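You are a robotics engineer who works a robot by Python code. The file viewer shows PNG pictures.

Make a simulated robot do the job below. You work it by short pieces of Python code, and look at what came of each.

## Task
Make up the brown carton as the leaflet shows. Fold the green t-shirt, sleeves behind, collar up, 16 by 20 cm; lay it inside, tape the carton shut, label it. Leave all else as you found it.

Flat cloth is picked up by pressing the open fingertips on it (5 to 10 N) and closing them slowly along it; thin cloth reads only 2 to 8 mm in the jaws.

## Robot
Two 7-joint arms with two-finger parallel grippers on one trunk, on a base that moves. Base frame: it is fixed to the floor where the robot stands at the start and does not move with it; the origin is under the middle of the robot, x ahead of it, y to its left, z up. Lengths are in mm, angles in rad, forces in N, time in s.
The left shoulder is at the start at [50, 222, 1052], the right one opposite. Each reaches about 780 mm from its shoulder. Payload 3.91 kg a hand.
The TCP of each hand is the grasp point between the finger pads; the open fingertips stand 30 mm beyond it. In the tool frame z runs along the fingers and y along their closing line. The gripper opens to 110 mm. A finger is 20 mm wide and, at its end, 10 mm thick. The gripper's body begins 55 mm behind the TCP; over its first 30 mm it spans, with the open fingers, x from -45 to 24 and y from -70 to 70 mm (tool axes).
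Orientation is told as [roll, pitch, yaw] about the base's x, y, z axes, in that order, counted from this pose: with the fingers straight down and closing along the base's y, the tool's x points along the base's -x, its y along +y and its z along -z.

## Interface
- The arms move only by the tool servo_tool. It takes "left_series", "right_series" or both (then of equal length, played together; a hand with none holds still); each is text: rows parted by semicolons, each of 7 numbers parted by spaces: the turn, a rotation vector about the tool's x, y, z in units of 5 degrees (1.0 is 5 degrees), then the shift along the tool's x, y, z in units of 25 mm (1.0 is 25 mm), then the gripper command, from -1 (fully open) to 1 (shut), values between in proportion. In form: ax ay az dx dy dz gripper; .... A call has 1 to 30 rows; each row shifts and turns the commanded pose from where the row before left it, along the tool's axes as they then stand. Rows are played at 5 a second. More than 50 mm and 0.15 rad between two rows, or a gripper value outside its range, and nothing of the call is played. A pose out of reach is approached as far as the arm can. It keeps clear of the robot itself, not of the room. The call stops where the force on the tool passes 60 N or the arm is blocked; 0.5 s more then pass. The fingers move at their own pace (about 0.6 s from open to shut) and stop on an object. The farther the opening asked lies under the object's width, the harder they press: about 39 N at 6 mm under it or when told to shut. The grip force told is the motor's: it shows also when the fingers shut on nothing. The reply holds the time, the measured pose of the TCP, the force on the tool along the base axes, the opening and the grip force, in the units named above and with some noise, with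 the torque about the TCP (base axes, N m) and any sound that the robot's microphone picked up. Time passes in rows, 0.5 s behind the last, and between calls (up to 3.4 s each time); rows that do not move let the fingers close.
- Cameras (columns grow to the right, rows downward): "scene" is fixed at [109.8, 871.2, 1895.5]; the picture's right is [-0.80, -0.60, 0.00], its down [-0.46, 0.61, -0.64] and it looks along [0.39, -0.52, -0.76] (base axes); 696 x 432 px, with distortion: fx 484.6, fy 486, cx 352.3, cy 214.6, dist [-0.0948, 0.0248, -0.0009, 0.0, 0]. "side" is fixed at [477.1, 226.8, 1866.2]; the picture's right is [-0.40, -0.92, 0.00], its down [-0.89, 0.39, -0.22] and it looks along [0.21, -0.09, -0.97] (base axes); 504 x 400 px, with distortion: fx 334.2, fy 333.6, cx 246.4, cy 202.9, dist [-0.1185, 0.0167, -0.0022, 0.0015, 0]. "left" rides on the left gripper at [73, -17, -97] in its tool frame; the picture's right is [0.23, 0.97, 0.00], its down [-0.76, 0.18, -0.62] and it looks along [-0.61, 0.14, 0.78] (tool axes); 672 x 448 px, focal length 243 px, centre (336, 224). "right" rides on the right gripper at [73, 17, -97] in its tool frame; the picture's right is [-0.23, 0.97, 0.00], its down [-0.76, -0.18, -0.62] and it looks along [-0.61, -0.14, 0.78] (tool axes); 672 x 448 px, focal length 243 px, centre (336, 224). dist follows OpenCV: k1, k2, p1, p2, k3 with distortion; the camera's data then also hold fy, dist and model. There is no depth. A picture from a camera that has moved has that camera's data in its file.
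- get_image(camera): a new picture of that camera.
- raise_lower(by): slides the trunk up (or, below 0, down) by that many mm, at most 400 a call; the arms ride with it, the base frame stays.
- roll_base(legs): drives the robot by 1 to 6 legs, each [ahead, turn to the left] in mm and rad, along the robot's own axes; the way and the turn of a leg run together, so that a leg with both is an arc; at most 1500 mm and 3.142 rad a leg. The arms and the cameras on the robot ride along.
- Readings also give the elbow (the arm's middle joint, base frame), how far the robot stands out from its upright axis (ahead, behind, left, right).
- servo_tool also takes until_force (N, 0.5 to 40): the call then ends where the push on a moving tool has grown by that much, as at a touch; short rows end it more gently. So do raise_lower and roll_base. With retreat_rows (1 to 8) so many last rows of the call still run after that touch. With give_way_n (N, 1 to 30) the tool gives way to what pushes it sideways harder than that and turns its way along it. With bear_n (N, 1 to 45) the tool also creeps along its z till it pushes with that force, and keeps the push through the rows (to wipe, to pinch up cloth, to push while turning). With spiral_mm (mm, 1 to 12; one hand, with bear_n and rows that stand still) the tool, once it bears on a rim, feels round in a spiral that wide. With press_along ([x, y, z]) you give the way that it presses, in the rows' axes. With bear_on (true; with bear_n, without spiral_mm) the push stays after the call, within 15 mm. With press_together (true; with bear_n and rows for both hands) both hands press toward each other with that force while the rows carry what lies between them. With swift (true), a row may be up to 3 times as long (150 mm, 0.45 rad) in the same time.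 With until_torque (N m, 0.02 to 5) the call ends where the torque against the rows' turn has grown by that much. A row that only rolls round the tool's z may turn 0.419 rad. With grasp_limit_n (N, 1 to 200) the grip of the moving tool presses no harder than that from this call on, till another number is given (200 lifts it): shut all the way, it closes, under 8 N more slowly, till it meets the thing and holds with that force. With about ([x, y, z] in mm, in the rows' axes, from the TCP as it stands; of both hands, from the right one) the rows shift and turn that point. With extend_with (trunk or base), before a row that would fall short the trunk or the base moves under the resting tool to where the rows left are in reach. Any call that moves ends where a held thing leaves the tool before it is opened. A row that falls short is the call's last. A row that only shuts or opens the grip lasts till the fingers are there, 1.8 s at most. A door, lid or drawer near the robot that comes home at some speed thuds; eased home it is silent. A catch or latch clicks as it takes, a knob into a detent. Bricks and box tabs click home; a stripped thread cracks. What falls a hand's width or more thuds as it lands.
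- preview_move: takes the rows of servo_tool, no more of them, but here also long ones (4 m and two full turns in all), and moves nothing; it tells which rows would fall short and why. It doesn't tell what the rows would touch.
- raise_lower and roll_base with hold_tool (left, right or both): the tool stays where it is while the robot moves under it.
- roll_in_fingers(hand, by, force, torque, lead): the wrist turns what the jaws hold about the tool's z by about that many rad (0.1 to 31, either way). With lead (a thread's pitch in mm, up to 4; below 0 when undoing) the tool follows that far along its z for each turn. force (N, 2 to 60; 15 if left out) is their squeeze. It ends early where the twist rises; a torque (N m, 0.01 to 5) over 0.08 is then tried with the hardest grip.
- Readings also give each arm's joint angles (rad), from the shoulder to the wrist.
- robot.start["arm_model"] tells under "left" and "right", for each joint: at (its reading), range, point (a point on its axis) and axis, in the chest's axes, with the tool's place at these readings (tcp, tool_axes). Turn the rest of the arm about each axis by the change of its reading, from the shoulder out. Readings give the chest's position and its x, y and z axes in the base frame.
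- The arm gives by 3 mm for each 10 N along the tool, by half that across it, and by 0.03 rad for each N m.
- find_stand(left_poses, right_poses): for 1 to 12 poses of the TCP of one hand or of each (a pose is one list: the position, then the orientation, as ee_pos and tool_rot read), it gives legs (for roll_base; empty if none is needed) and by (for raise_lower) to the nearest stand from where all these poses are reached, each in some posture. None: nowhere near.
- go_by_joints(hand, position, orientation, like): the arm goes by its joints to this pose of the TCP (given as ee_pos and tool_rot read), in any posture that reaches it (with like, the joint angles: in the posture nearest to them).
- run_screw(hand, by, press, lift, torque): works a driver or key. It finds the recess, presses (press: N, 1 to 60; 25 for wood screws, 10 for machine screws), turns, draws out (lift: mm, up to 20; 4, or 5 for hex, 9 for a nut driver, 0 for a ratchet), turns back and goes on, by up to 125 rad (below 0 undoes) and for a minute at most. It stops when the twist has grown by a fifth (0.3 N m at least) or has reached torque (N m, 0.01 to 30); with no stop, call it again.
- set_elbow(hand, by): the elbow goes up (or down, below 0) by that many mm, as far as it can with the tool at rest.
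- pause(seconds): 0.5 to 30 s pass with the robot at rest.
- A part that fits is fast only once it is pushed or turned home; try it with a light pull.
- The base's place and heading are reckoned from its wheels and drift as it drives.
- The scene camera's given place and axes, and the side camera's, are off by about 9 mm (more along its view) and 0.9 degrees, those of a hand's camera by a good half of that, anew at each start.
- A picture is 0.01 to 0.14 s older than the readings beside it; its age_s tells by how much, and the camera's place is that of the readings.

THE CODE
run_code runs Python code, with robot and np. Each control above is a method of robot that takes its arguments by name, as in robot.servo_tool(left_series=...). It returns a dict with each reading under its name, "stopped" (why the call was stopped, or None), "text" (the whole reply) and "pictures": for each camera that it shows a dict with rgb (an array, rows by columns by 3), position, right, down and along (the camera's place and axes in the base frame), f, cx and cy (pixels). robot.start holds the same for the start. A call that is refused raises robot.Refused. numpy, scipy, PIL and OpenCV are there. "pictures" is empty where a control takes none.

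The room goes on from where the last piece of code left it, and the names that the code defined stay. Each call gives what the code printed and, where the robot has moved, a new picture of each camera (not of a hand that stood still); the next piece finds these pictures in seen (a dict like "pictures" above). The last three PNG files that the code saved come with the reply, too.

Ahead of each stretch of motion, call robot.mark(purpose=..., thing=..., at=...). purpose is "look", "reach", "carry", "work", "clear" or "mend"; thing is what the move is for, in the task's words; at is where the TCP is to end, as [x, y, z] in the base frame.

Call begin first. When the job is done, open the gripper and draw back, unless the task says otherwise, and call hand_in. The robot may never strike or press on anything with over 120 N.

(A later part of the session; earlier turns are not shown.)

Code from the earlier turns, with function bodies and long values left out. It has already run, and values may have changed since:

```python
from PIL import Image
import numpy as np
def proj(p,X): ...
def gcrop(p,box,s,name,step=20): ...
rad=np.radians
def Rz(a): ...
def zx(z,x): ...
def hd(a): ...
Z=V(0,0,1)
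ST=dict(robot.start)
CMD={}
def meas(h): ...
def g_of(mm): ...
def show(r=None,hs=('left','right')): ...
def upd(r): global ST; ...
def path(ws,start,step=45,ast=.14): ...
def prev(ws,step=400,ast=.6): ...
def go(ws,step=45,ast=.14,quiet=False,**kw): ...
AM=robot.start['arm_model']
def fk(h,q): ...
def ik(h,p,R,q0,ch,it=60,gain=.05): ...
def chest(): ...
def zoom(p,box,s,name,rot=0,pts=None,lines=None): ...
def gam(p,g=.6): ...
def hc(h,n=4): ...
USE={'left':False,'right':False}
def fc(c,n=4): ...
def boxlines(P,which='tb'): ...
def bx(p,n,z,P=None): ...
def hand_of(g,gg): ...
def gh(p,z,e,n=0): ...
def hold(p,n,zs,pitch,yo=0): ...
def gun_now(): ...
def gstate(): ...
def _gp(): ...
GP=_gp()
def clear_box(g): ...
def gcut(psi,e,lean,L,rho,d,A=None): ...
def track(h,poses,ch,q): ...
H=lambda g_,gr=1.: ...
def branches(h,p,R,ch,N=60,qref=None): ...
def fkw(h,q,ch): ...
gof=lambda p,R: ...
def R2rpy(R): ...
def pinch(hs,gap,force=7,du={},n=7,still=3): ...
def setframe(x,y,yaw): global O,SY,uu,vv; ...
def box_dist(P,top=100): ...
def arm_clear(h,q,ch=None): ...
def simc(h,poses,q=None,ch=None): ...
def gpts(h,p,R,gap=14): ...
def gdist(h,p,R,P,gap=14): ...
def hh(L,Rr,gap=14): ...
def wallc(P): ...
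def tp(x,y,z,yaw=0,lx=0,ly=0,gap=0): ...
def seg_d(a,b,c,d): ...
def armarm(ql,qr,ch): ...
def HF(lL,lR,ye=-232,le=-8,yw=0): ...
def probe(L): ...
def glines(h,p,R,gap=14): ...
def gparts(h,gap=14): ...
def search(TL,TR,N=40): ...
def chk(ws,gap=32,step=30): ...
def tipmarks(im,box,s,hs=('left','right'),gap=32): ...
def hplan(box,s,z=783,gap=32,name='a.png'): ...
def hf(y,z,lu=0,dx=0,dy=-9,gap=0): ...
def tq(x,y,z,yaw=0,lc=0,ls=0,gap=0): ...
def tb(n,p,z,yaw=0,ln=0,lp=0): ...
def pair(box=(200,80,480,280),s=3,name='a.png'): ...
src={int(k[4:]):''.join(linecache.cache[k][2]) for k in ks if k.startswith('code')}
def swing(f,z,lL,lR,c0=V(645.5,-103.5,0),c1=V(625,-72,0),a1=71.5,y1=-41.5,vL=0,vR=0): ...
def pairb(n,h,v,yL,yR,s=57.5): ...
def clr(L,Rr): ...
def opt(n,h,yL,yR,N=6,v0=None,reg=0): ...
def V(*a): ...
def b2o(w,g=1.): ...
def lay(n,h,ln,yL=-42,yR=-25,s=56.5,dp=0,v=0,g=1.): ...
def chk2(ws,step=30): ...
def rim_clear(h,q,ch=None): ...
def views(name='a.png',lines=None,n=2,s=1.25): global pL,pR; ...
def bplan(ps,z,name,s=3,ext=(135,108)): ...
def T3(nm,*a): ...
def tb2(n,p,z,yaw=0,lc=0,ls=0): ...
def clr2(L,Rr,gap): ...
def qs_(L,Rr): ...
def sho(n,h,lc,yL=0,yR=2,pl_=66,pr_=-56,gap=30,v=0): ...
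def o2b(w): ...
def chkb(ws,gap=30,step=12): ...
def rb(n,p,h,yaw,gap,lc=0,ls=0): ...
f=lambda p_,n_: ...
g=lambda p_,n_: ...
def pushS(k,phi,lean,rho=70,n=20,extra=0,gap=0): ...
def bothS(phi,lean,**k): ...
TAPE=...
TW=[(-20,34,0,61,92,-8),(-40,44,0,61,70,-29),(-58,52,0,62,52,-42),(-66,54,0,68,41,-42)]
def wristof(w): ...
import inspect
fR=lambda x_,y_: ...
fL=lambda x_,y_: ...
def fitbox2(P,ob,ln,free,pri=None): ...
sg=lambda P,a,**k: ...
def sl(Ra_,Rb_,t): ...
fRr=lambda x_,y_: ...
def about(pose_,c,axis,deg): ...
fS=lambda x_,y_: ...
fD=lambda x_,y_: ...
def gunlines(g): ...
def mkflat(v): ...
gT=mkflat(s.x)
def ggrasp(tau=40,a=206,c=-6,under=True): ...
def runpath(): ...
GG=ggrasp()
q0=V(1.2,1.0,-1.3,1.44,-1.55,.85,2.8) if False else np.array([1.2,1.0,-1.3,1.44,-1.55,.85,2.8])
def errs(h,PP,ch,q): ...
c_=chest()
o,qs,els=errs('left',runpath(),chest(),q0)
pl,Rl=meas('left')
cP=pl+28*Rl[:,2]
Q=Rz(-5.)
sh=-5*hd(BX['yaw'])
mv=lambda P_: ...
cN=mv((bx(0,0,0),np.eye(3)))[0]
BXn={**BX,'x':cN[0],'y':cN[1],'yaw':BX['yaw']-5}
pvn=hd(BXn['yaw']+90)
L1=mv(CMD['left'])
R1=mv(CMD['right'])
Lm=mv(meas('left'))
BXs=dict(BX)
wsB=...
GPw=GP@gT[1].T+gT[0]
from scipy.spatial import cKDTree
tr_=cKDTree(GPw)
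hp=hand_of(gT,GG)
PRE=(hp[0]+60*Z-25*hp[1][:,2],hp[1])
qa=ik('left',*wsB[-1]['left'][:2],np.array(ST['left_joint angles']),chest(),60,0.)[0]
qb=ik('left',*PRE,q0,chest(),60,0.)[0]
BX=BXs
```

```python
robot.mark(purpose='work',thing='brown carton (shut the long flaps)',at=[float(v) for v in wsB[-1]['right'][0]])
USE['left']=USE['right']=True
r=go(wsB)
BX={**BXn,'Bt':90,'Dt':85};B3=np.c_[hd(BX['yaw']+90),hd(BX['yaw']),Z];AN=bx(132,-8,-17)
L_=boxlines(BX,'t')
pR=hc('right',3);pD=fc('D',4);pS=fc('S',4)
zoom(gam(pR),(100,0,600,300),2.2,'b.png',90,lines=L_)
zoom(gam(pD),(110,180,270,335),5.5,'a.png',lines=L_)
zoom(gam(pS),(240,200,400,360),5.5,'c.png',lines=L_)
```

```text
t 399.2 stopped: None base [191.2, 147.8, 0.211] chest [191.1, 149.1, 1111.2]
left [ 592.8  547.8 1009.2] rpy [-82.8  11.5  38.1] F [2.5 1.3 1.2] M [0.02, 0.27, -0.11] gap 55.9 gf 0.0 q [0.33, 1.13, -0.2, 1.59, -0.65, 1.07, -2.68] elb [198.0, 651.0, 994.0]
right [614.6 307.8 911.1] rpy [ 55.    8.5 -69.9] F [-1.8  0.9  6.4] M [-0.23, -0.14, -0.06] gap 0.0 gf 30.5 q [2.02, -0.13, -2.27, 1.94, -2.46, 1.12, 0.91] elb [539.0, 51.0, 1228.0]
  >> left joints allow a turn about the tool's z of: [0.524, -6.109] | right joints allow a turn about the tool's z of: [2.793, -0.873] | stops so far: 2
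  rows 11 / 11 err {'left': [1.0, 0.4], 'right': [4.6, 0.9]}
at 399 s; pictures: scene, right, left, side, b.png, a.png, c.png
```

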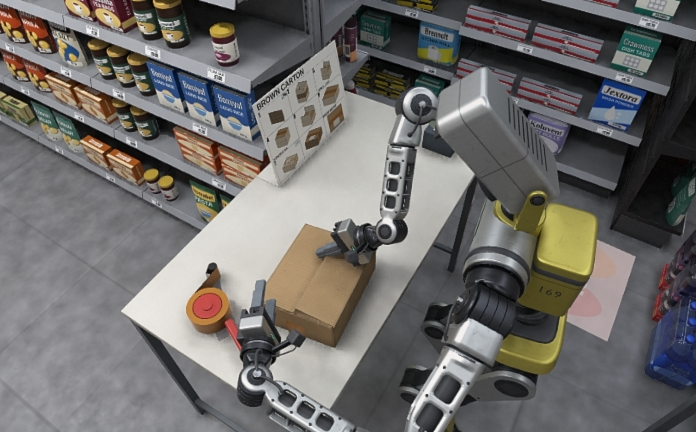

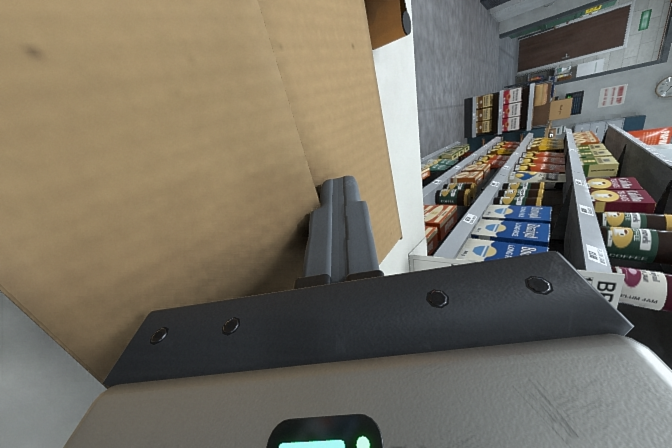

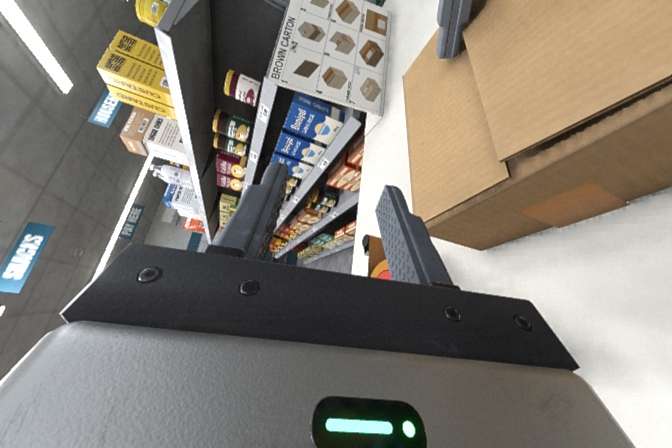

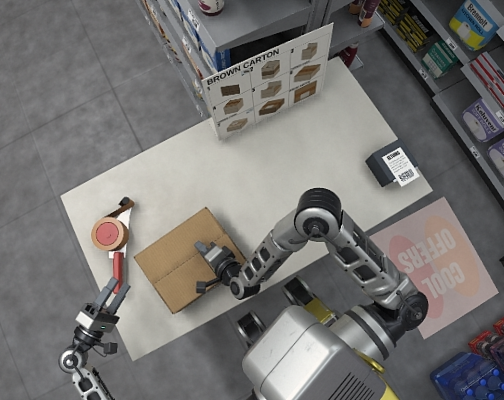

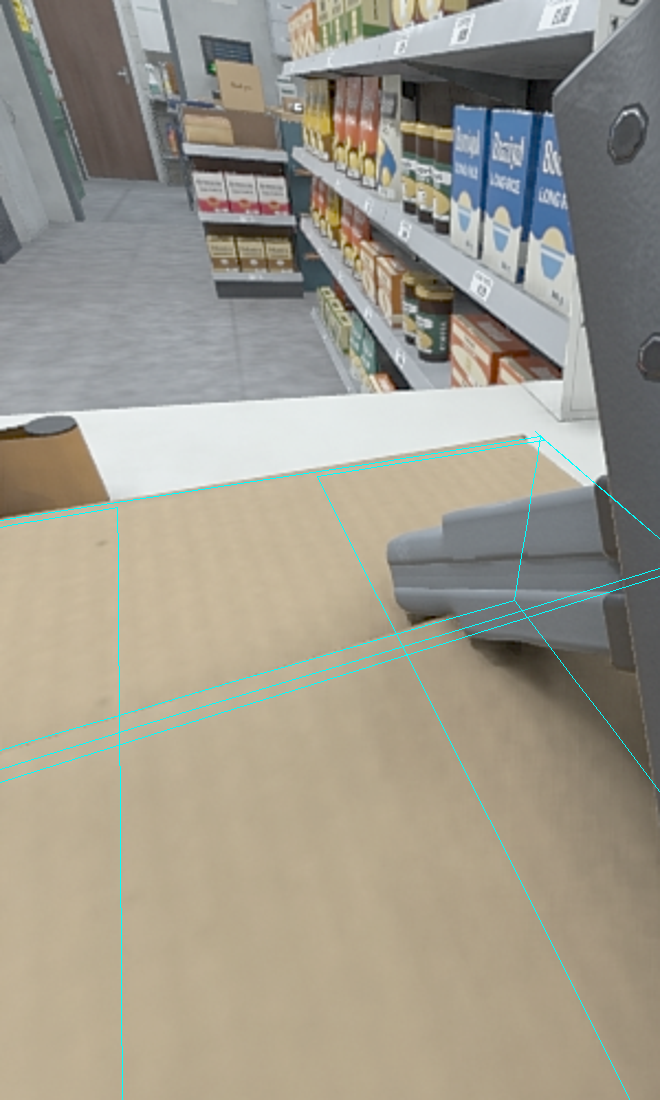

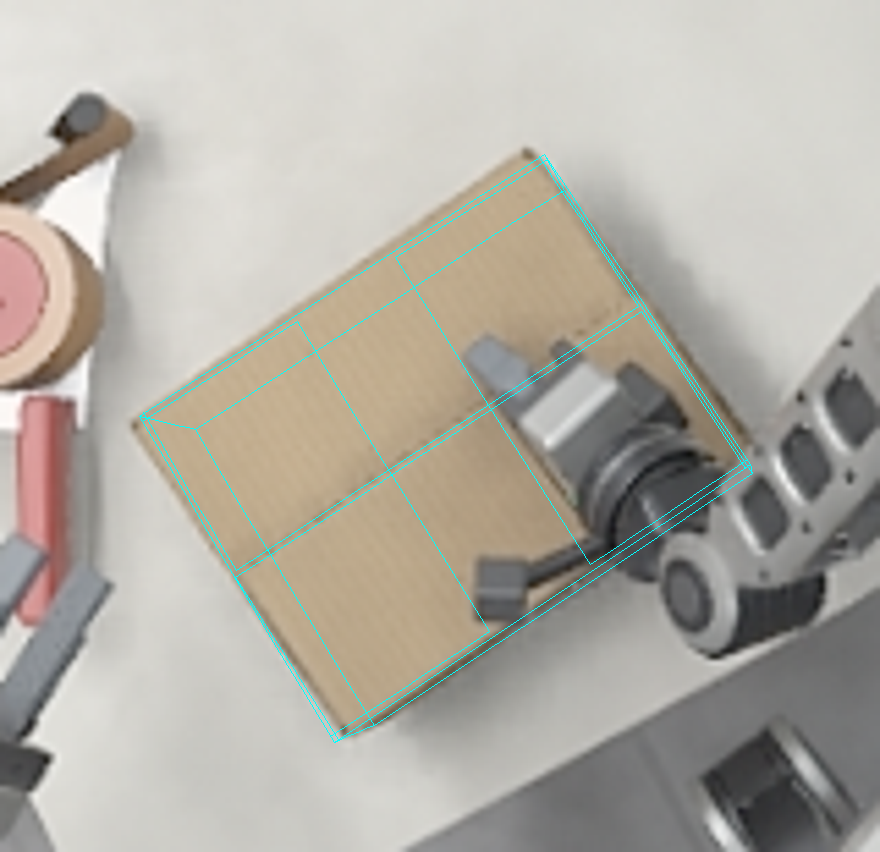

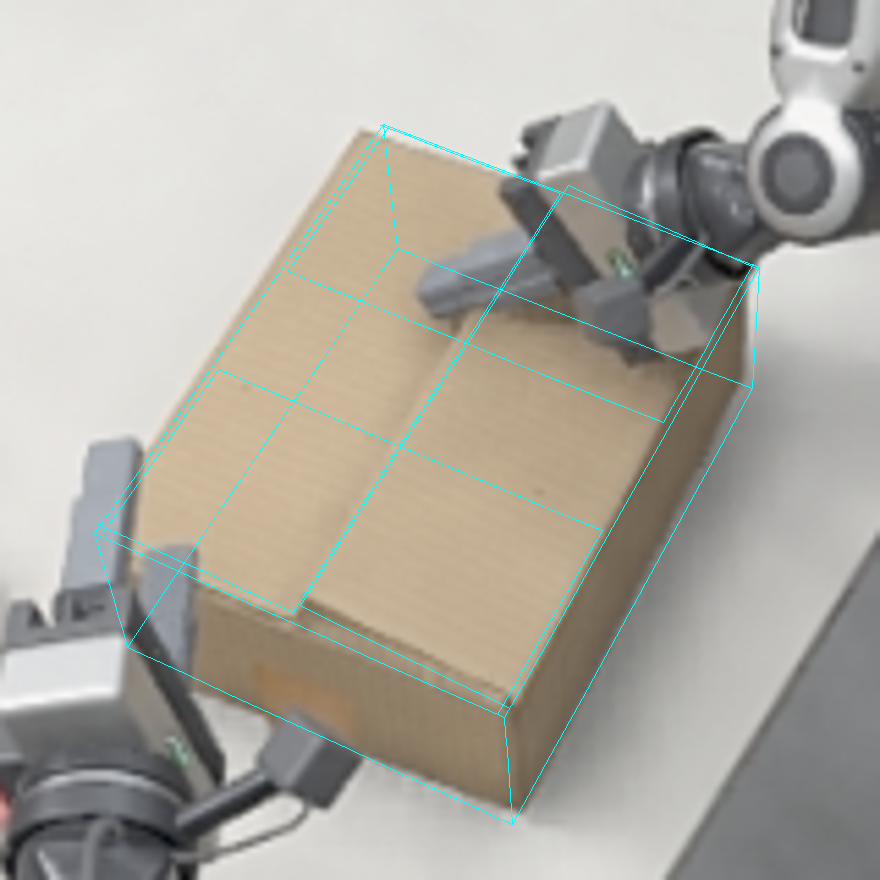

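```python
pL=hc('left',4);pLb=pL;pRb=pR;pDb=pD;pSb=pS
gcrop(gam(pL,.8),(390,0,672,270),3.6,'a.png',20)
qa=np.array(ST['left_joint angles']);hp=hand_of(gT,GG);PRE=(hp[0]+45*Z-45*hp[1][:,2],hp[1])
qb=ik('left',*PRE,q0,chest(),60,0.)[0];print(PRE[0],np.round(qb,2).tolist())
for t in np.linspace(0,1,13):
    x_,S_,P_=fkw('left',qa+(qb-qa)*t,chest());G_=gpts('left',x_,S_,56);q_=(G_-bx(0,0,0))@B3
    d=np.c_[np.abs(q_[:,0])-132,np.abs(q_[:,1])-103,q_[:,2]-12]
    print(round(t,2),x_.round(),'zmin',G_[:,2].min().round(),'box',(np.linalg.norm(np.maximum(d,0),axis=1)).min().round())
```

```text
[665.  596.2 895. ] [1.18, 1.16, -1.28, 1.54, -1.54, 0.82, 2.86]
0.0 [ 592.  549. 1009.] zmin 958.0 box 81.0
0.08 [602. 543. 994.] zmin 949.0 box 64.0
0.17 [611. 539. 980.] zmin 946.0 box 53.0
0.25 [618. 537. 967.] zmin 943.0 box 49.0
0.33 [626. 537. 954.] zmin 923.0 box 44.0
0.42 [632. 538. 943.] zmin 900.0 box 34.0
0.5 [638. 542. 932.] zmin 884.0 box 28.0
0.58 [644. 547. 922.] zmin 873.0 box 27.0
0.67 [649. 554. 914.] zmin 865.0 box 29.0
0.75 [654. 562. 907.] zmin 859.0 box 39.0
0.83 [658. 572. 901.] zmin 859.0 box 38.0
0.92 [662. 584. 897.] zmin 861.0 box 41.0
1.0 [665. 596. 895.] zmin 866.0 box 49.0
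at 399 s; pictures: a.png
```

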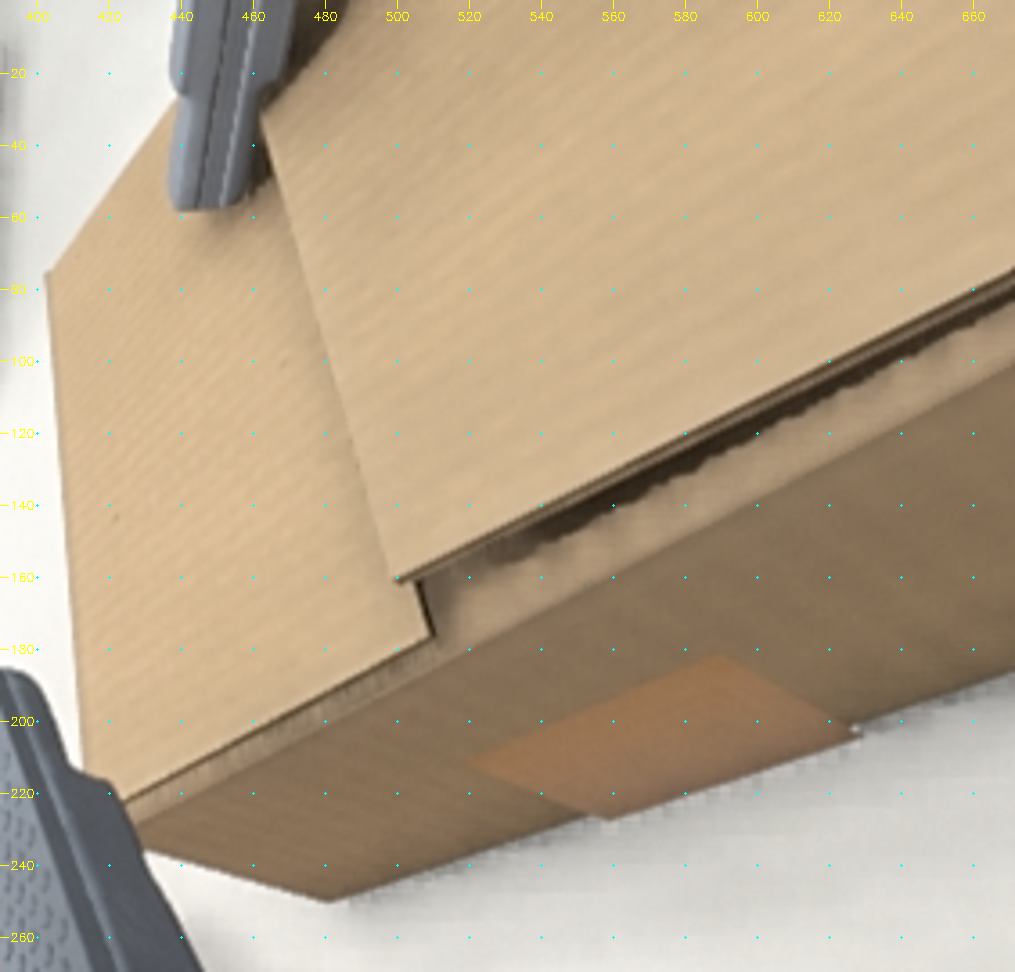

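```python
fD=lambda x_,y_:(110+x_/5.5-.5,180+y_/5.5-.5);fS=lambda x_,y_:(240+x_/5.5-.5,200+y_/5.5-.5)
ob=[(pLb,'Bth1',(403,75.5)),(pLb,'ABl',(481,250)),(pLb,'Bt0',(509,176.5)),(pLb,'Dt1',(499.5,160.5)),(pRb,'Bth1',fRr(524,436)),
    (pDb,'BCu',fD(530,148)),(pDb,'ABu',fD(131,424)),(pDb,'DAu',fD(343,737)),(pSb,'BCu',fS(362,130)),(pSb,'DAl',fS(514,815))]
ln=[(pLb,'ABu','DAu',[(430,232),(670,101)]),(pLb,'ABl','DAl',[(550,228),(670,187)]),(pLb,'Bth0','Bth1',[(413,210)]),(pRb,'Dt0','Dt1',[fRr(5,748),fRr(440,620)]),(pRb,'Bth0','Bth1',[fRr(5,517)])]
P3=fitbox2(BX,ob,ln,['x','y','z','yaw','th','Bt','Dt'],dict(Bt=2,Dt=5))
P4=fitbox2(BX,ob[:5],ln,['x','y','z','yaw','th','Bt','Dt'],dict(Bt=2,Dt=5))
PRE=(hp[0]+75*Z-45*hp[1][:,2],hp[1]);qb=ik('left',*PRE,q0,chest(),60,0.)[0]
o=[]
for t in np.linspace(0,1,25):
    x_,S_,P_=fkw('left',qa+(qb-qa)*t,chest());G_=gpts('left',x_,S_,56);q_=(G_-bx(0,0,0,P3))@B3
    d=np.c_[np.abs(q_[:,0])-132,np.abs(q_[:,1])-103,q_[:,2]-12];o.append((G_[:,2].min(),np.linalg.norm(np.maximum(d,0),axis=1).min()))
print(np.min(o,0),PRE[0],np.round(qb,2).tolist())
if np.min(o,0)[1]>28:
    robot.mark(purpose='reach',thing='tape gun',at=[float(v) for v in hp[0]])
    r=upd(robot.go_by_joints(hand='left',position=[float(v) for v in PRE[0]],orientation=[float(v) for v in R2rpy(PRE[1])],like=[float(v) for v in qb]));show(r)
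    USE['left']=False
    pL=hc('left',4);zoom(gam(pL,.8),(180,0,520,300),3.2,'a.png',lines=gunlines(gT))
```

```text
{'x': 607.4, 'y': 358.6, 'z': 780.1, 'yaw': 10.9, 'th': 91.1, 'Bt': 89.9, 'Dt': 79.9}
res [-0.4 -0.7  0.5 -0.7 -0.3  1.  -0.3  0.6  0.1 -3.8 -0.   1.2  0.4  0.6 -0.2  1.   1.3  0.8  1.2  1.6  8.   2.1  0.8 -1.4  0.2  0.8 -2.1 -1.8]
{'x': 605.0, 'y': 359.6, 'z': 781.8, 'yaw': 10.5, 'th': 91.1, 'Bt': 89.5, 'Dt': 79.6}
res [ 0.1 -2.6  0.6 -0.7 -0.2  0.8 -0.   0.1  0.2 -2.7  8.1  0.7  0.2 -2.8  0.5  0.8 -1.3 -0.9]
[882.4  34.8] [665.  596.2 925. ] [1.24, 1.17, -1.26, 1.56, -1.53, 0.89, 2.88]
t 406.0 stopped: None base [191.2, 147.8, 0.211] chest [191.2, 149.1, 1112.3]
left [665.1 596.7 924.5] rpy [  0.2 -39.9 -20.8] F [-0.6 -2.1  0. ] M [0.09, -0.03, 0.29] gap 55.9 gf 0.1 q [1.2, 1.17, -1.22, 1.56, -1.55, 0.9, 2.88] elb [264.0, 664.0, 1070.0]
right [614.6 307.8 910.4] rpy [ 54.9   8.5 -69.9] F [-1.6  1.2  4.9] M [-0.2, -0.17, -0.07] gap 0.0 gf 29.9 q [2.02, -0.13, -2.27, 1.94, -2.46, 1.12, 0.91] elb [539.0, 52.0, 1228.0]
  >> stops so far: 2
at 406 s; pictures: scene, left, side, a.png
```

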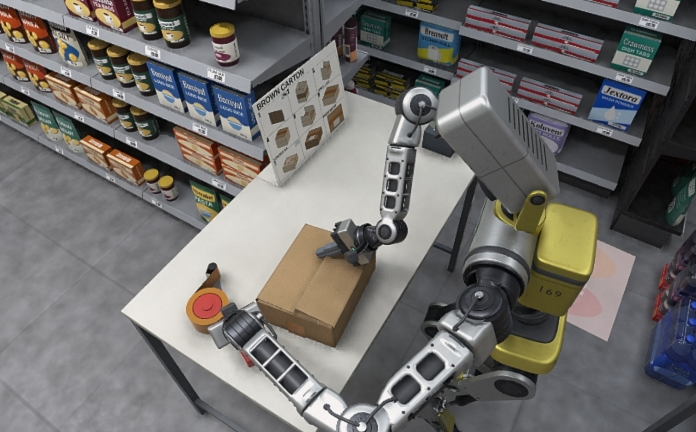

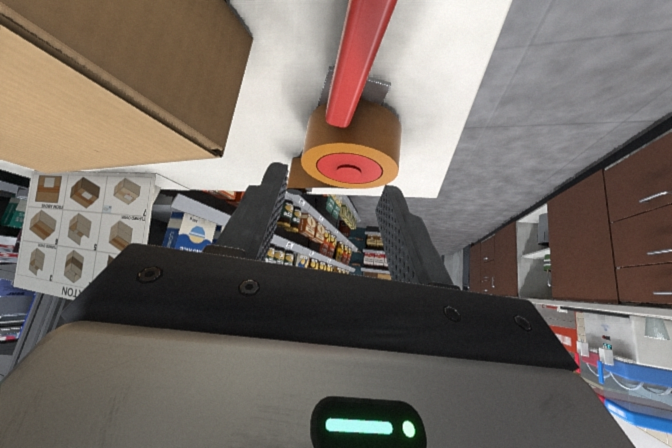

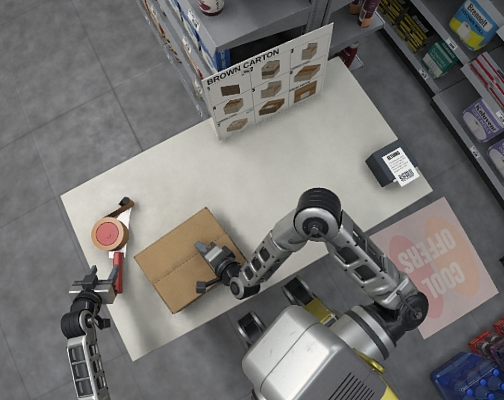

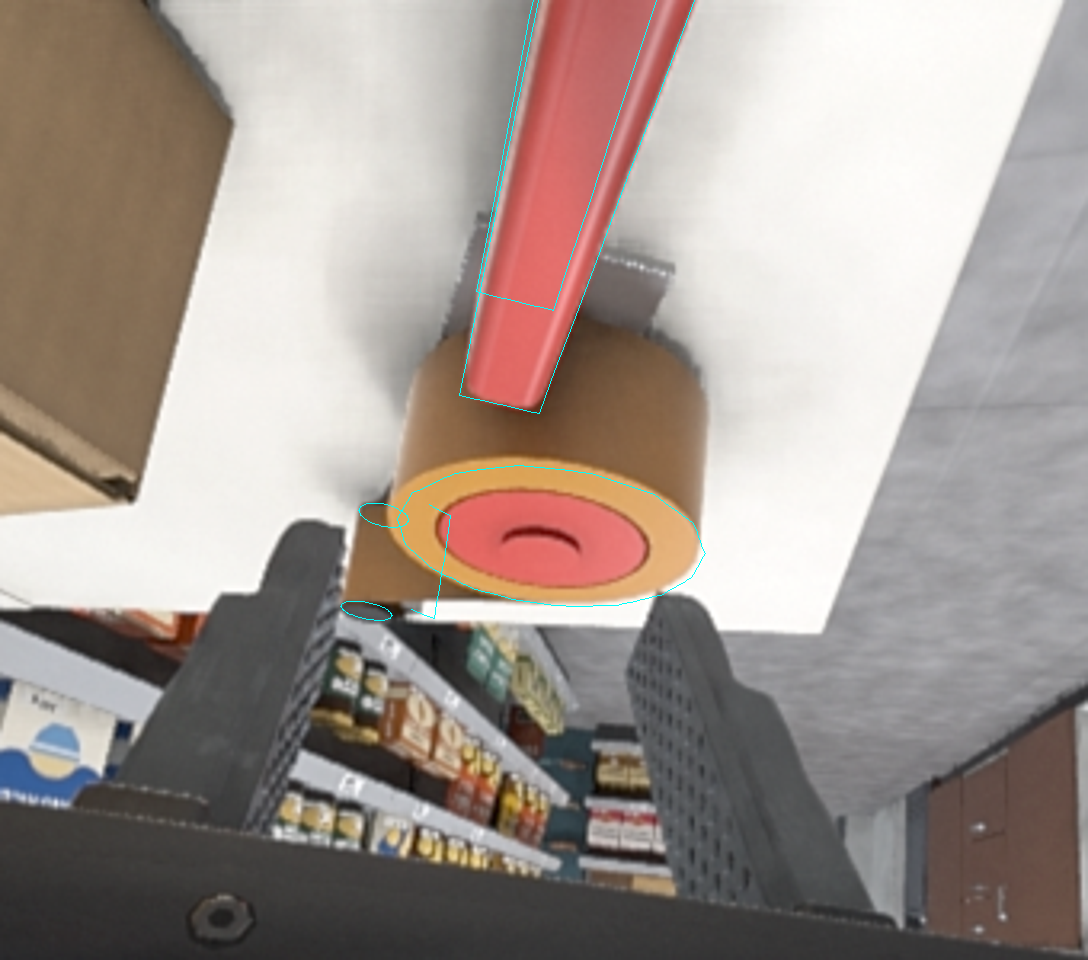

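```python
BX={**BX,'x':605.8,'y':359.2,'yaw':10.6,'z':782.5,'Dt':81};B3=np.c_[hd(BX['yaw']+90),hd(BX['yaw']),Z];AN=bx(132,-8,-17)
gT=(gT[0]+1.5*gT[1][:,0],gT[1]);hp=hand_of(gT,GG)
ws=[{'left':(hp[0]+25*Z-20*hp[1][:,2],hp[1],g_of(50))},{'left':(*hp,g_of(46)),'n':2},{'left':(*hp,1.),'n':4,'gnow':1}]
q_=(gpts('left',*hp,50)-bx(0,0,0))@B3;print('min p',q_[:,0].min(),'min z',q_[:,2].min()+882.5)
r=go(ws)
pL=hc('left',4);La0=pL;zoom(gam(pL,.8),(150,20,560,300),2.7,'a.png',lines=gunlines(gun_now()))
```

```text
min p 164.08393019727376 min z 786.0907906095653
t 408.7 stopped: None base [191.2, 147.8, 0.211] chest [191.2, 149.2, 1112.3]
left [690.8 585.5 815.5] rpy [ -0.2 -40.3 -20.2] F [-0.6 -0.9 -0.4] M [-0.25, 0.02, 0.14] gap 21.7 gf 38.9 q [1.03, 1.0, -1.26, 1.35, -1.58, 0.68, 2.78] elb [295.0, 644.0, 1026.0]
  >> left joints allow a turn about the tool's z of: [5.76, -0.175] | stops so far: 2
  rows 8 / 8 err {'left': [1.2, 0.3]}
at 409 s; pictures: scene, left, side, a.png
```

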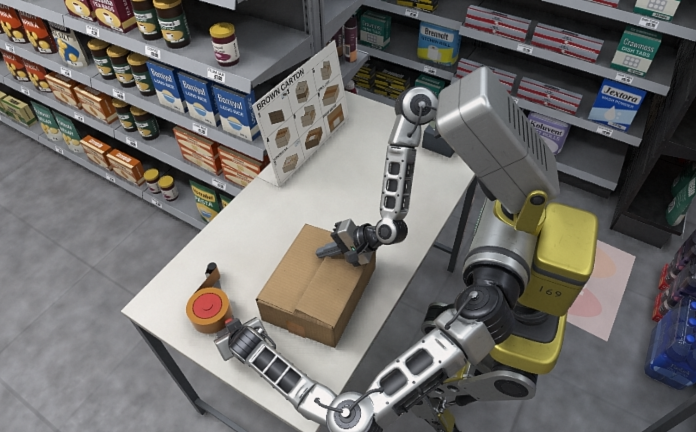

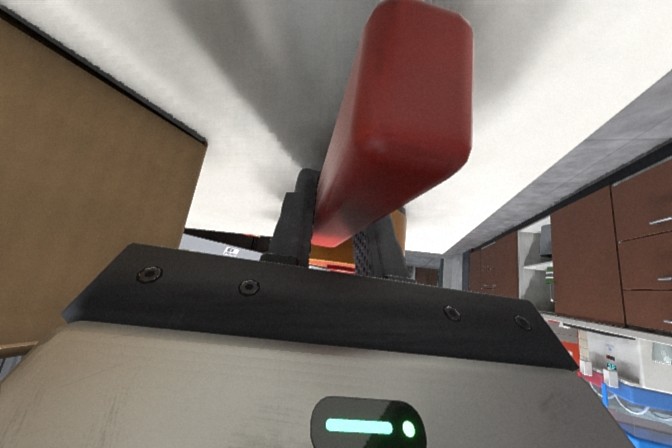

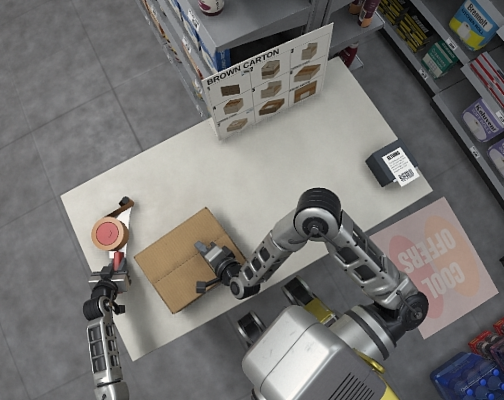

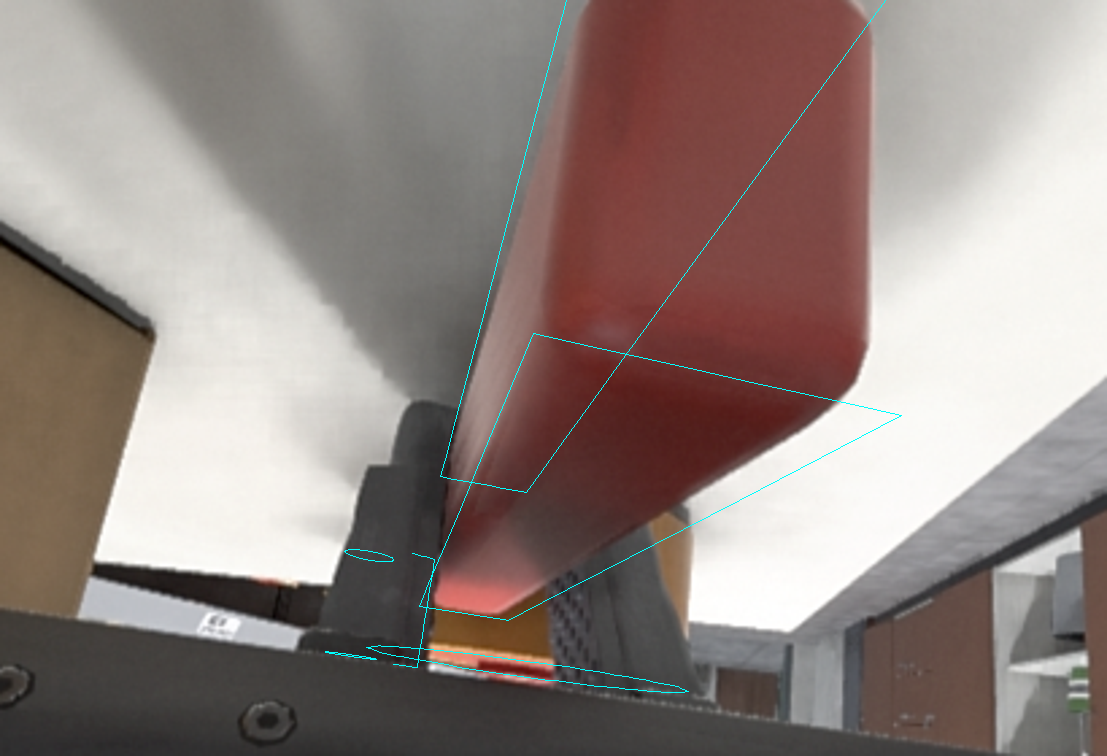

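```python
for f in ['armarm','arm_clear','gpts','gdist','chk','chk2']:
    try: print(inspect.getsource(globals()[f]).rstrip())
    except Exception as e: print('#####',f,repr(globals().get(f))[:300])
pr,Rr=meas('right')
def swivel(h,p,R,q,ch,dz):
    q=np.array(q,float);lo,hi=np.array(AM[h]['range']).T;z0=fkw(h,q,ch)[2][3][2];out=[]
    for k in range(400):
        x,S,P,A=fk(h,q);J=np.r_[np.cross(A,x-P).T/300,A.T];N=np.linalg.svd(J)[2][-1]
        d=fkw(h,q+.01*N,ch)[2][3][2]-fkw(h,q,ch)[2][3][2]
        q2=q+.03*N*np.sign(d*dz)
        if (q2<lo+.03).any() or (q2>hi-.03).any(): break
        q=ik(h,p,R,q2,ch,3,0.)[0];el=fkw(h,q,ch)[2][3]
        if abs(el[2]-z0)>=abs(dz) or abs(d)<.05: break
    return q,fkw(h,q,ch)[2][3]
qR0=ik('right',pr,Rr,np.array(ST['right_joint angles']),chest(),20,0.)[0]
for dz in(-100,-180,-260):
    qR,el=swivel('right',pr,Rr,qR0,chest(),dz);print(dz,np.round(qR,2).tolist(),el.round())
```

```text
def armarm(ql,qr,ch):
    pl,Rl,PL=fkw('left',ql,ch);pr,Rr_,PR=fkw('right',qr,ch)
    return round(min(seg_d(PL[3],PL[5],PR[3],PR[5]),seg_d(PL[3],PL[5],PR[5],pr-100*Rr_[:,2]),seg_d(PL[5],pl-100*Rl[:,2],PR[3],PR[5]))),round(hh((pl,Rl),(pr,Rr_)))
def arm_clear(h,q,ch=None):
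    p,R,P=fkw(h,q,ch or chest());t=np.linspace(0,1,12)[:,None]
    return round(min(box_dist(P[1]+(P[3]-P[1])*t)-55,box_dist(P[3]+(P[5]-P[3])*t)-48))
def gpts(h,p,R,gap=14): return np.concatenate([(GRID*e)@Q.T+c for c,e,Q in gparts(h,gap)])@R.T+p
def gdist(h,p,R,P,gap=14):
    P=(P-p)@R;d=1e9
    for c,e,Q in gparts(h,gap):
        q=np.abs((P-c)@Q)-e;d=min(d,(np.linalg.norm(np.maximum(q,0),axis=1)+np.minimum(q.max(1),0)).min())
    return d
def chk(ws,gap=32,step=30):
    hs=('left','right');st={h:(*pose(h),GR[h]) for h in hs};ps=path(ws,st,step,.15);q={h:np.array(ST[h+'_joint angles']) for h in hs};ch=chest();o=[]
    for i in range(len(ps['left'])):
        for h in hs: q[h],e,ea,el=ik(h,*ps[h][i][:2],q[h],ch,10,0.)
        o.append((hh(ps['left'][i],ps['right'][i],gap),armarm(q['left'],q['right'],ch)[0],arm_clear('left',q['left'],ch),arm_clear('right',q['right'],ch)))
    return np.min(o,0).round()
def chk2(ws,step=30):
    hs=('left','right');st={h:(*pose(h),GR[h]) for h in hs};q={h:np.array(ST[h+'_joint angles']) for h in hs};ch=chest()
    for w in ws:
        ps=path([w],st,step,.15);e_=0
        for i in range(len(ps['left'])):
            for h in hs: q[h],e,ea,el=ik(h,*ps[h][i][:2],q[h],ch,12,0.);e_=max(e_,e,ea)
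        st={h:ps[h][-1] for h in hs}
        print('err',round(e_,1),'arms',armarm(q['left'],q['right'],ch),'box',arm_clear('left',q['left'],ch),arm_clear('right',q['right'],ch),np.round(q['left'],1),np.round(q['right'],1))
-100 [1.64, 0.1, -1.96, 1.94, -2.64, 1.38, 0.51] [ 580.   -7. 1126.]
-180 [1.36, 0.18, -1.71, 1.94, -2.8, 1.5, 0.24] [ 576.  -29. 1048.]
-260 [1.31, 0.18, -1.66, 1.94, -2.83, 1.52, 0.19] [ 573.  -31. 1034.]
at 409 s; pictures: none, as the robot has not moved
```

```python
print([ (i,src[i][:60]) for i in (72,76,77)])
def crossing():
    pl,Rl=meas('left')
    return [(pl,Rl),(pl+150*Z,Rl),gh(200,90,70,10),gh(60,90,92,45),gh(-110,75,102,45),gh(-185,30,105,15),gh(-175,-48,105),gh(-140,-50,105),gh(-140,6,103),gh(-118,10.5,92),gh(-40,11,78)]
def dense(PP,step=40):
    o=[];cur=(*PP[0][:2],0)
    for k,w in enumerate(PP[1:]):
        o+=[(k+1,p,R) for p,R,g in path([{'left':(w[0],w[1],0)}],{'left':cur},step,.2)['left']];cur=(w[0],w[1],0)
    return o
def cross_clear(qR,ch,PP=None,ql=None):
    ql=np.array(ST['left_joint angles']) if ql is None else ql;res={}
    for k,p,R in dense(PP or crossing()):
        ql,e,ea,el=ik('left',p,R,ql,ch,12);a=armarm(ql,qR,ch);res[k]=np.minimum(res.get(k,[999,999,999]),[a[0],a[1],-max(e,ea)])
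    return {k:np.round(v).astype(int).tolist() for k,v in res.items()}
for dz in(-100,-180,-260):
    qR,el=swivel('right',pr,Rr,qR0,chest(),dz);print(dz,el.round(),fkw('right',qR,chest())[2][5].round(),cross_clear(qR,chest()))
```

```text
[(72, '\nc=bx(0,-2.3,0);BX.update(x=c[0],y=c[1])\ndef hold(p,n,zs,pit'), (76, "\nSa=fc('S',3);Da=fc('D',3)\ndef refine_corner(p,uv,w=3):\n    "), (77, "\nrobot.mark(purpose='carry',thing='tape gun',at=[float(v) fo")]
-100 [ 580.   -7. 1126.] [ 474.  239. 1018.] {1: [360, 212, 0], 2: [388, 200, 0], 3: [274, 170, 0], 4: [161, 148, 0], 5: [70, 143, 0], 6: [11, 101, 0], 7: [23, 73, 0], 8: [46, 85, 0], 9: [93, 75, 0], 10: [132, 72, 0]}
-180 [ 576.  -29. 1048.] [ 474.  239. 1018.] {1: [360, 212, 0], 2: [388, 200, 0], 3: [274, 170, 0], 4: [205, 148, 0], 5: [134, 143, 0], 6: [60, 101, 0], 7: [65, 73, 0], 8: [90, 85, 0], 9: [132, 75, 0], 10: [153, 72, 0]}
-260 [ 573.  -31. 1034.] [ 474.  239. 1018.] {1: [360, 212, 0], 2: [388, 200, 0], 3: [274, 170, 0], 4: [212, 148, 0], 5: [144, 143, 0], 6: [69, 101, 0], 7: [72, 73, 0], 8: [98, 85, 0], 9: [138, 75, 0], 10: [156, 72, 0]}
at 409 s; pictures: none, as the robot has not moved
```

```python
c_=chest();ql0=np.array([2.05,.66,-1.48,1.91,-1.93,1.58,1.24])
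def evalstand(dx,dy,dz,dh,e0=105):
    ch=(c_[0]+dx,c_[1]+dy,c_[2]+dz,c_[3]+dh)
    q,e,ea,el=ik('right',pr,Rr,qR0,ch,40,0.);qR,el=swivel('right',pr,Rr,q,ch,-400)
    PP=[gh(60,90,92,45),gh(-110,75,e0-3,45),gh(-175,30,e0,15),gh(-170,-48,e0),gh(-140,-50,e0),gh(-140,6,e0-2),gh(-118,10.5,92)]
    ql=ik('left',*PP[0][:2],ql0,ch,40)[0];m=[999,999,0]
    for k,p,R in dense(PP,70):
        ql,e,ea,_=ik('left',p,R,ql,ch,14);a=armarm(ql,qR,ch);m=[min(m[0],a[0]),min(m[1],a[1]),max(m[2],round(max(e,ea)))]
    e2=max(errs('left',[gh(-118,10.5,92)]+[gh(*w) for w in TAPE[5:]]+[H(gcut(*w)) for w in TW],ch,ql)[0])
    return m,e2,el.round().tolist(),np.round(qR,1).tolist()
for dz in(0,-50,-100):
  for dh in(0,-6,-12):
    print(dz,dh,evalstand(0,0,dz,dh))
print('e97',evalstand(0,0,0,0,97),evalstand(0,0,-70,0,97))
```

```text
0 0 ([70, 73, 0], 0, [573.0, -31.0, 1034.0], [1.3, 0.2, -1.7, 1.9, -2.8, 1.5, 0.2])
0 -6 ([81, 73, 0], 0, [550.0, -39.0, 1031.0], [1.3, 0.1, -1.7, 1.9, -2.8, 1.5, 0.1])
0 -12 ([94, 73, 0], 0, [525.0, -45.0, 1024.0], [1.3, -0.0, -1.6, 1.8, -2.8, 1.4, 0.1])
-50 0 ([107, 73, 0], 0, [566.0, -28.0, 961.0], [1.2, 0.2, -1.4, 2.0, -2.8, 1.6, -0.0])
-50 -6 ([112, 73, 0], 0, [544.0, -35.0, 963.0], [1.2, 0.1, -1.4, 1.9, -2.8, 1.6, -0.1])
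-50 -12 ([119, 73, 0], 0, [520.0, -40.0, 960.0], [1.2, -0.0, -1.4, 1.8, -2.8, 1.5, -0.1])
-100 0 ([133, 73, 0], 0, [560.0, -11.0, 902.0], [1.2, 0.1, -1.2, 2.0, -2.8, 1.8, -0.2])
-100 -6 ([136, 73, 0], 0, [538.0, -18.0, 904.0], [1.2, -0.0, -1.2, 1.9, -2.8, 1.7, -0.3])
-100 -12 ([139, 73, 0], 0, [516.0, -23.0, 906.0], [1.2, -0.1, -1.3, 1.8, -2.8, 1.6, -0.3])
e97 ([85, 55, 0], 0, [573.0, -31.0, 1034.0], [1.3, 0.2, -1.7, 1.9, -2.8, 1.5, 0.2]) ([121, 55, 0], 0, [564.0, -23.0, 937.0], [1.2, 0.1, -1.3, 2.0, -2.8, 1.7, -0.1])
at 409 s; pictures: none, as the robot has not moved
```

```python
robot.mark(purpose='carry',thing='tape gun',at=[float(v) for v in gh(-175,-48,105)[0]])
r=upd(robot.raise_lower(by=-90,hold_tool='both'));show(r)
r=upd(robot.set_elbow(hand='right',by=-260));show(r)
USE['left']=USE['right']=False
pl,Rl=meas('left')
wsL=[{'left':(pl+V(0,0,30),Rl,1.),'n':2},{'left':(pl+V(-10,5,140),sl(Rl,gh(200,90,70,10)[1],.08),1.)},{'left':(V(620,600,1100),sl(Rl,gh(200,90,70,10)[1],.5),1.)},{'left':gh(180,85,76,20)},{'left':gh(60,85,92,45)},{'left':gh(-110,72,102,45)},{'left':gh(-178,28,105,15)},{'left':gh(-172,-48,105)}]
prev(wsL)
PP=[(pl,Rl)]+[w['left'] for w in wsL]
print(cross_clear(np.array(ST['right_joint angles']),chest(),PP))
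res={}
for k,p,R in dense(PP,25):
    g_=gof(p,R);Gw=GP@g_[1].T+g_[0]
    v=[clear_box(g_),Gw[:,2].min()-779,gdist('right',*meas('right'),Gw,0)];res[k]=np.minimum(res.get(k,[999]*3),v)
print({k:np.round(v).tolist() for k,v in res.items()})
```

```text
t 410.6 stopped: None base [191.2, 147.8, 0.211] chest [191.4, 149.3, 1022.4]
left [690.9 586.2 816.3] rpy [ -0.5 -40.  -20. ] F [-0.8  0.  -1.1] M [-0.18, -0.03, 0.16] gap 21.7 gf 38.4 q [1.21, 1.07, -1.26, 1.46, -1.56, 0.86, 2.88] elb [289.0, 655.0, 972.0]
right [614.7 307.8 910.4] rpy [ 55.1   8.5 -69.9] F [-2.3  1.   3.9] M [-0.23, -0.2, -0.13] gap 0.0 gf 30.0 q [2.24, -0.03, -2.14, 2.0, -2.22, 1.06, 0.73] elb [515.9, 18.0, 1198.0]
  >> stops so far: 2
t 412.6 stopped: None base [191.2, 147.8, 0.211] chest [191.5, 149.4, 1021.8]
left [690.8 586.4 815.7] rpy [ -0.3 -40.2 -20.2] F [-0.6 -0.8 -0.9] M [-0.06, 0.07, 0.29] gap 21.7 gf 38.6 q [1.21, 1.08, -1.26, 1.47, -1.57, 0.86, 2.88] elb [289.0, 656.0, 972.0]
right [614.4 309.1 910.2] rpy [ 55.1   8.5 -69.8] F [-1.1  3.9  3.8] M [-0.22, -0.3, -0.17] gap 0.0 gf 30.2 q [1.3, 0.15, -1.36, 1.99, -2.73, 1.7, -0.05] elb [573.0, -22.0, 947.0]
  >> stops so far: 2
11 rows: every row is in reach
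{1: [359, 211, 0], 2: [363, 211, 0], 3: [386, 204, 0], 4: [386, 227, 0], 5: [270, 166, 0], 6: [231, 146, 0], 7: [196, 141, 0], 8: [120, 100, 0]}
{1: [82.0, 15.0, 244.0], 2: [74.0, 50.0, 231.0], 3: [67.0, 138.0, 123.0], 4: [56.0, 162.0, 112.0], 5: [64.0, 170.0, 48.0], 6: [51.0, 157.0, 27.0], 7: [33.0, 113.0, 40.0], 8: [22.0, 37.0, 73.0]}
at 413 s; pictures: scene, side
```

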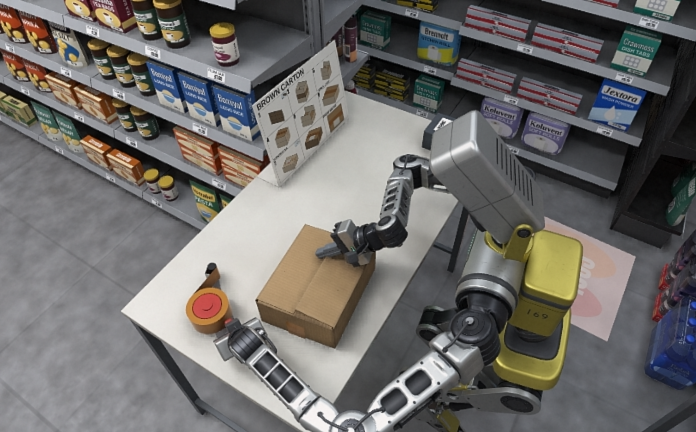

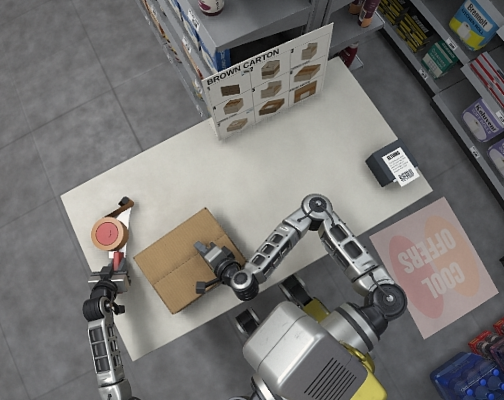

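```python
wsL[4]={'left':gh(60,88,92,55)};wsL[5]={'left':gh(-110,78,102,55)}
r=go(wsL);show(hs=['right']);gstate()
pS=fc('S',8);pD=fc('D',8);pL=hc('left',3);g=gun_now()
c=proj(pS,g[0]+g[1]@V(110,30,0))[0].astype(int);print(c);bS=(c[0]-70,c[1]-70,c[0]+70,c[1]+70)
c=proj(pD,g[0]+g[1]@V(110,30,0))[0].astype(int);print(c);bD=(c[0]-60,c[1]-60,c[0]+60,c[1]+60)
zoom(gam(pS),bS,6.5,'a.png',lines=gunlines(g));zoom(gam(pD),bD,7.5,'b.png',lines=gunlines(g))
Image.fromarray(np.hstack([gam(La0,.8)['rgb'][:300,230:520],gam(pL,.8)['rgb'][:300,230:520]])).resize((1160,600)).save('c.png')
```

```text
t 421.4 stopped: None base [191.2, 147.7, 0.211] chest [190.5, 148.6, 1021.8]
left [ 647.6  100.5 1031.6] rpy [-25.5  48.7 170.9] F [ 0.3 -8.8 15.7] M [1.2, 0.12, 0.17] gap 27.0 gf 39.1 q [2.1, -0.3, -1.62, 1.38, -1.94, 1.73, 1.45] elb [453.0, 323.0, 1161.0]
  >> left joints allow a turn about the tool's z of: [4.363, -1.745] | heard: rip, thud | stops so far: 2
  rows 38 / 38 err {'left': [7.8, 2.2]}
t 421.4 stopped: None base [191.2, 147.7, 0.211] chest [190.5, 148.6, 1021.8]
right [613.6 309.4 911.6] rpy [ 55.5   8.9 -69.6] F [0.8 5.4 6.2] M [-0.15, -0.08, 0.03] gap 0.0 gf 30.4 q [1.3, 0.15, -1.36, 2.0, -2.74, 1.69, -0.04] elb [573.0, -22.0, 946.0]
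  >> left joints allow a turn about the tool's z of: [4.363, -1.745] | heard: rip, thud | stops so far: 2
roller p n z [-170.5    5.2  -38.4] | left F [-8.7 -1.3 15.7] M [-0.1, 1.2, 0.17] gap 27.0 | right F [5.2 1.8 6.2] z 911.6
[356 194]
[252 211]
at 422 s; pictures: scene, left, side, a.png, b.png, c.png
```

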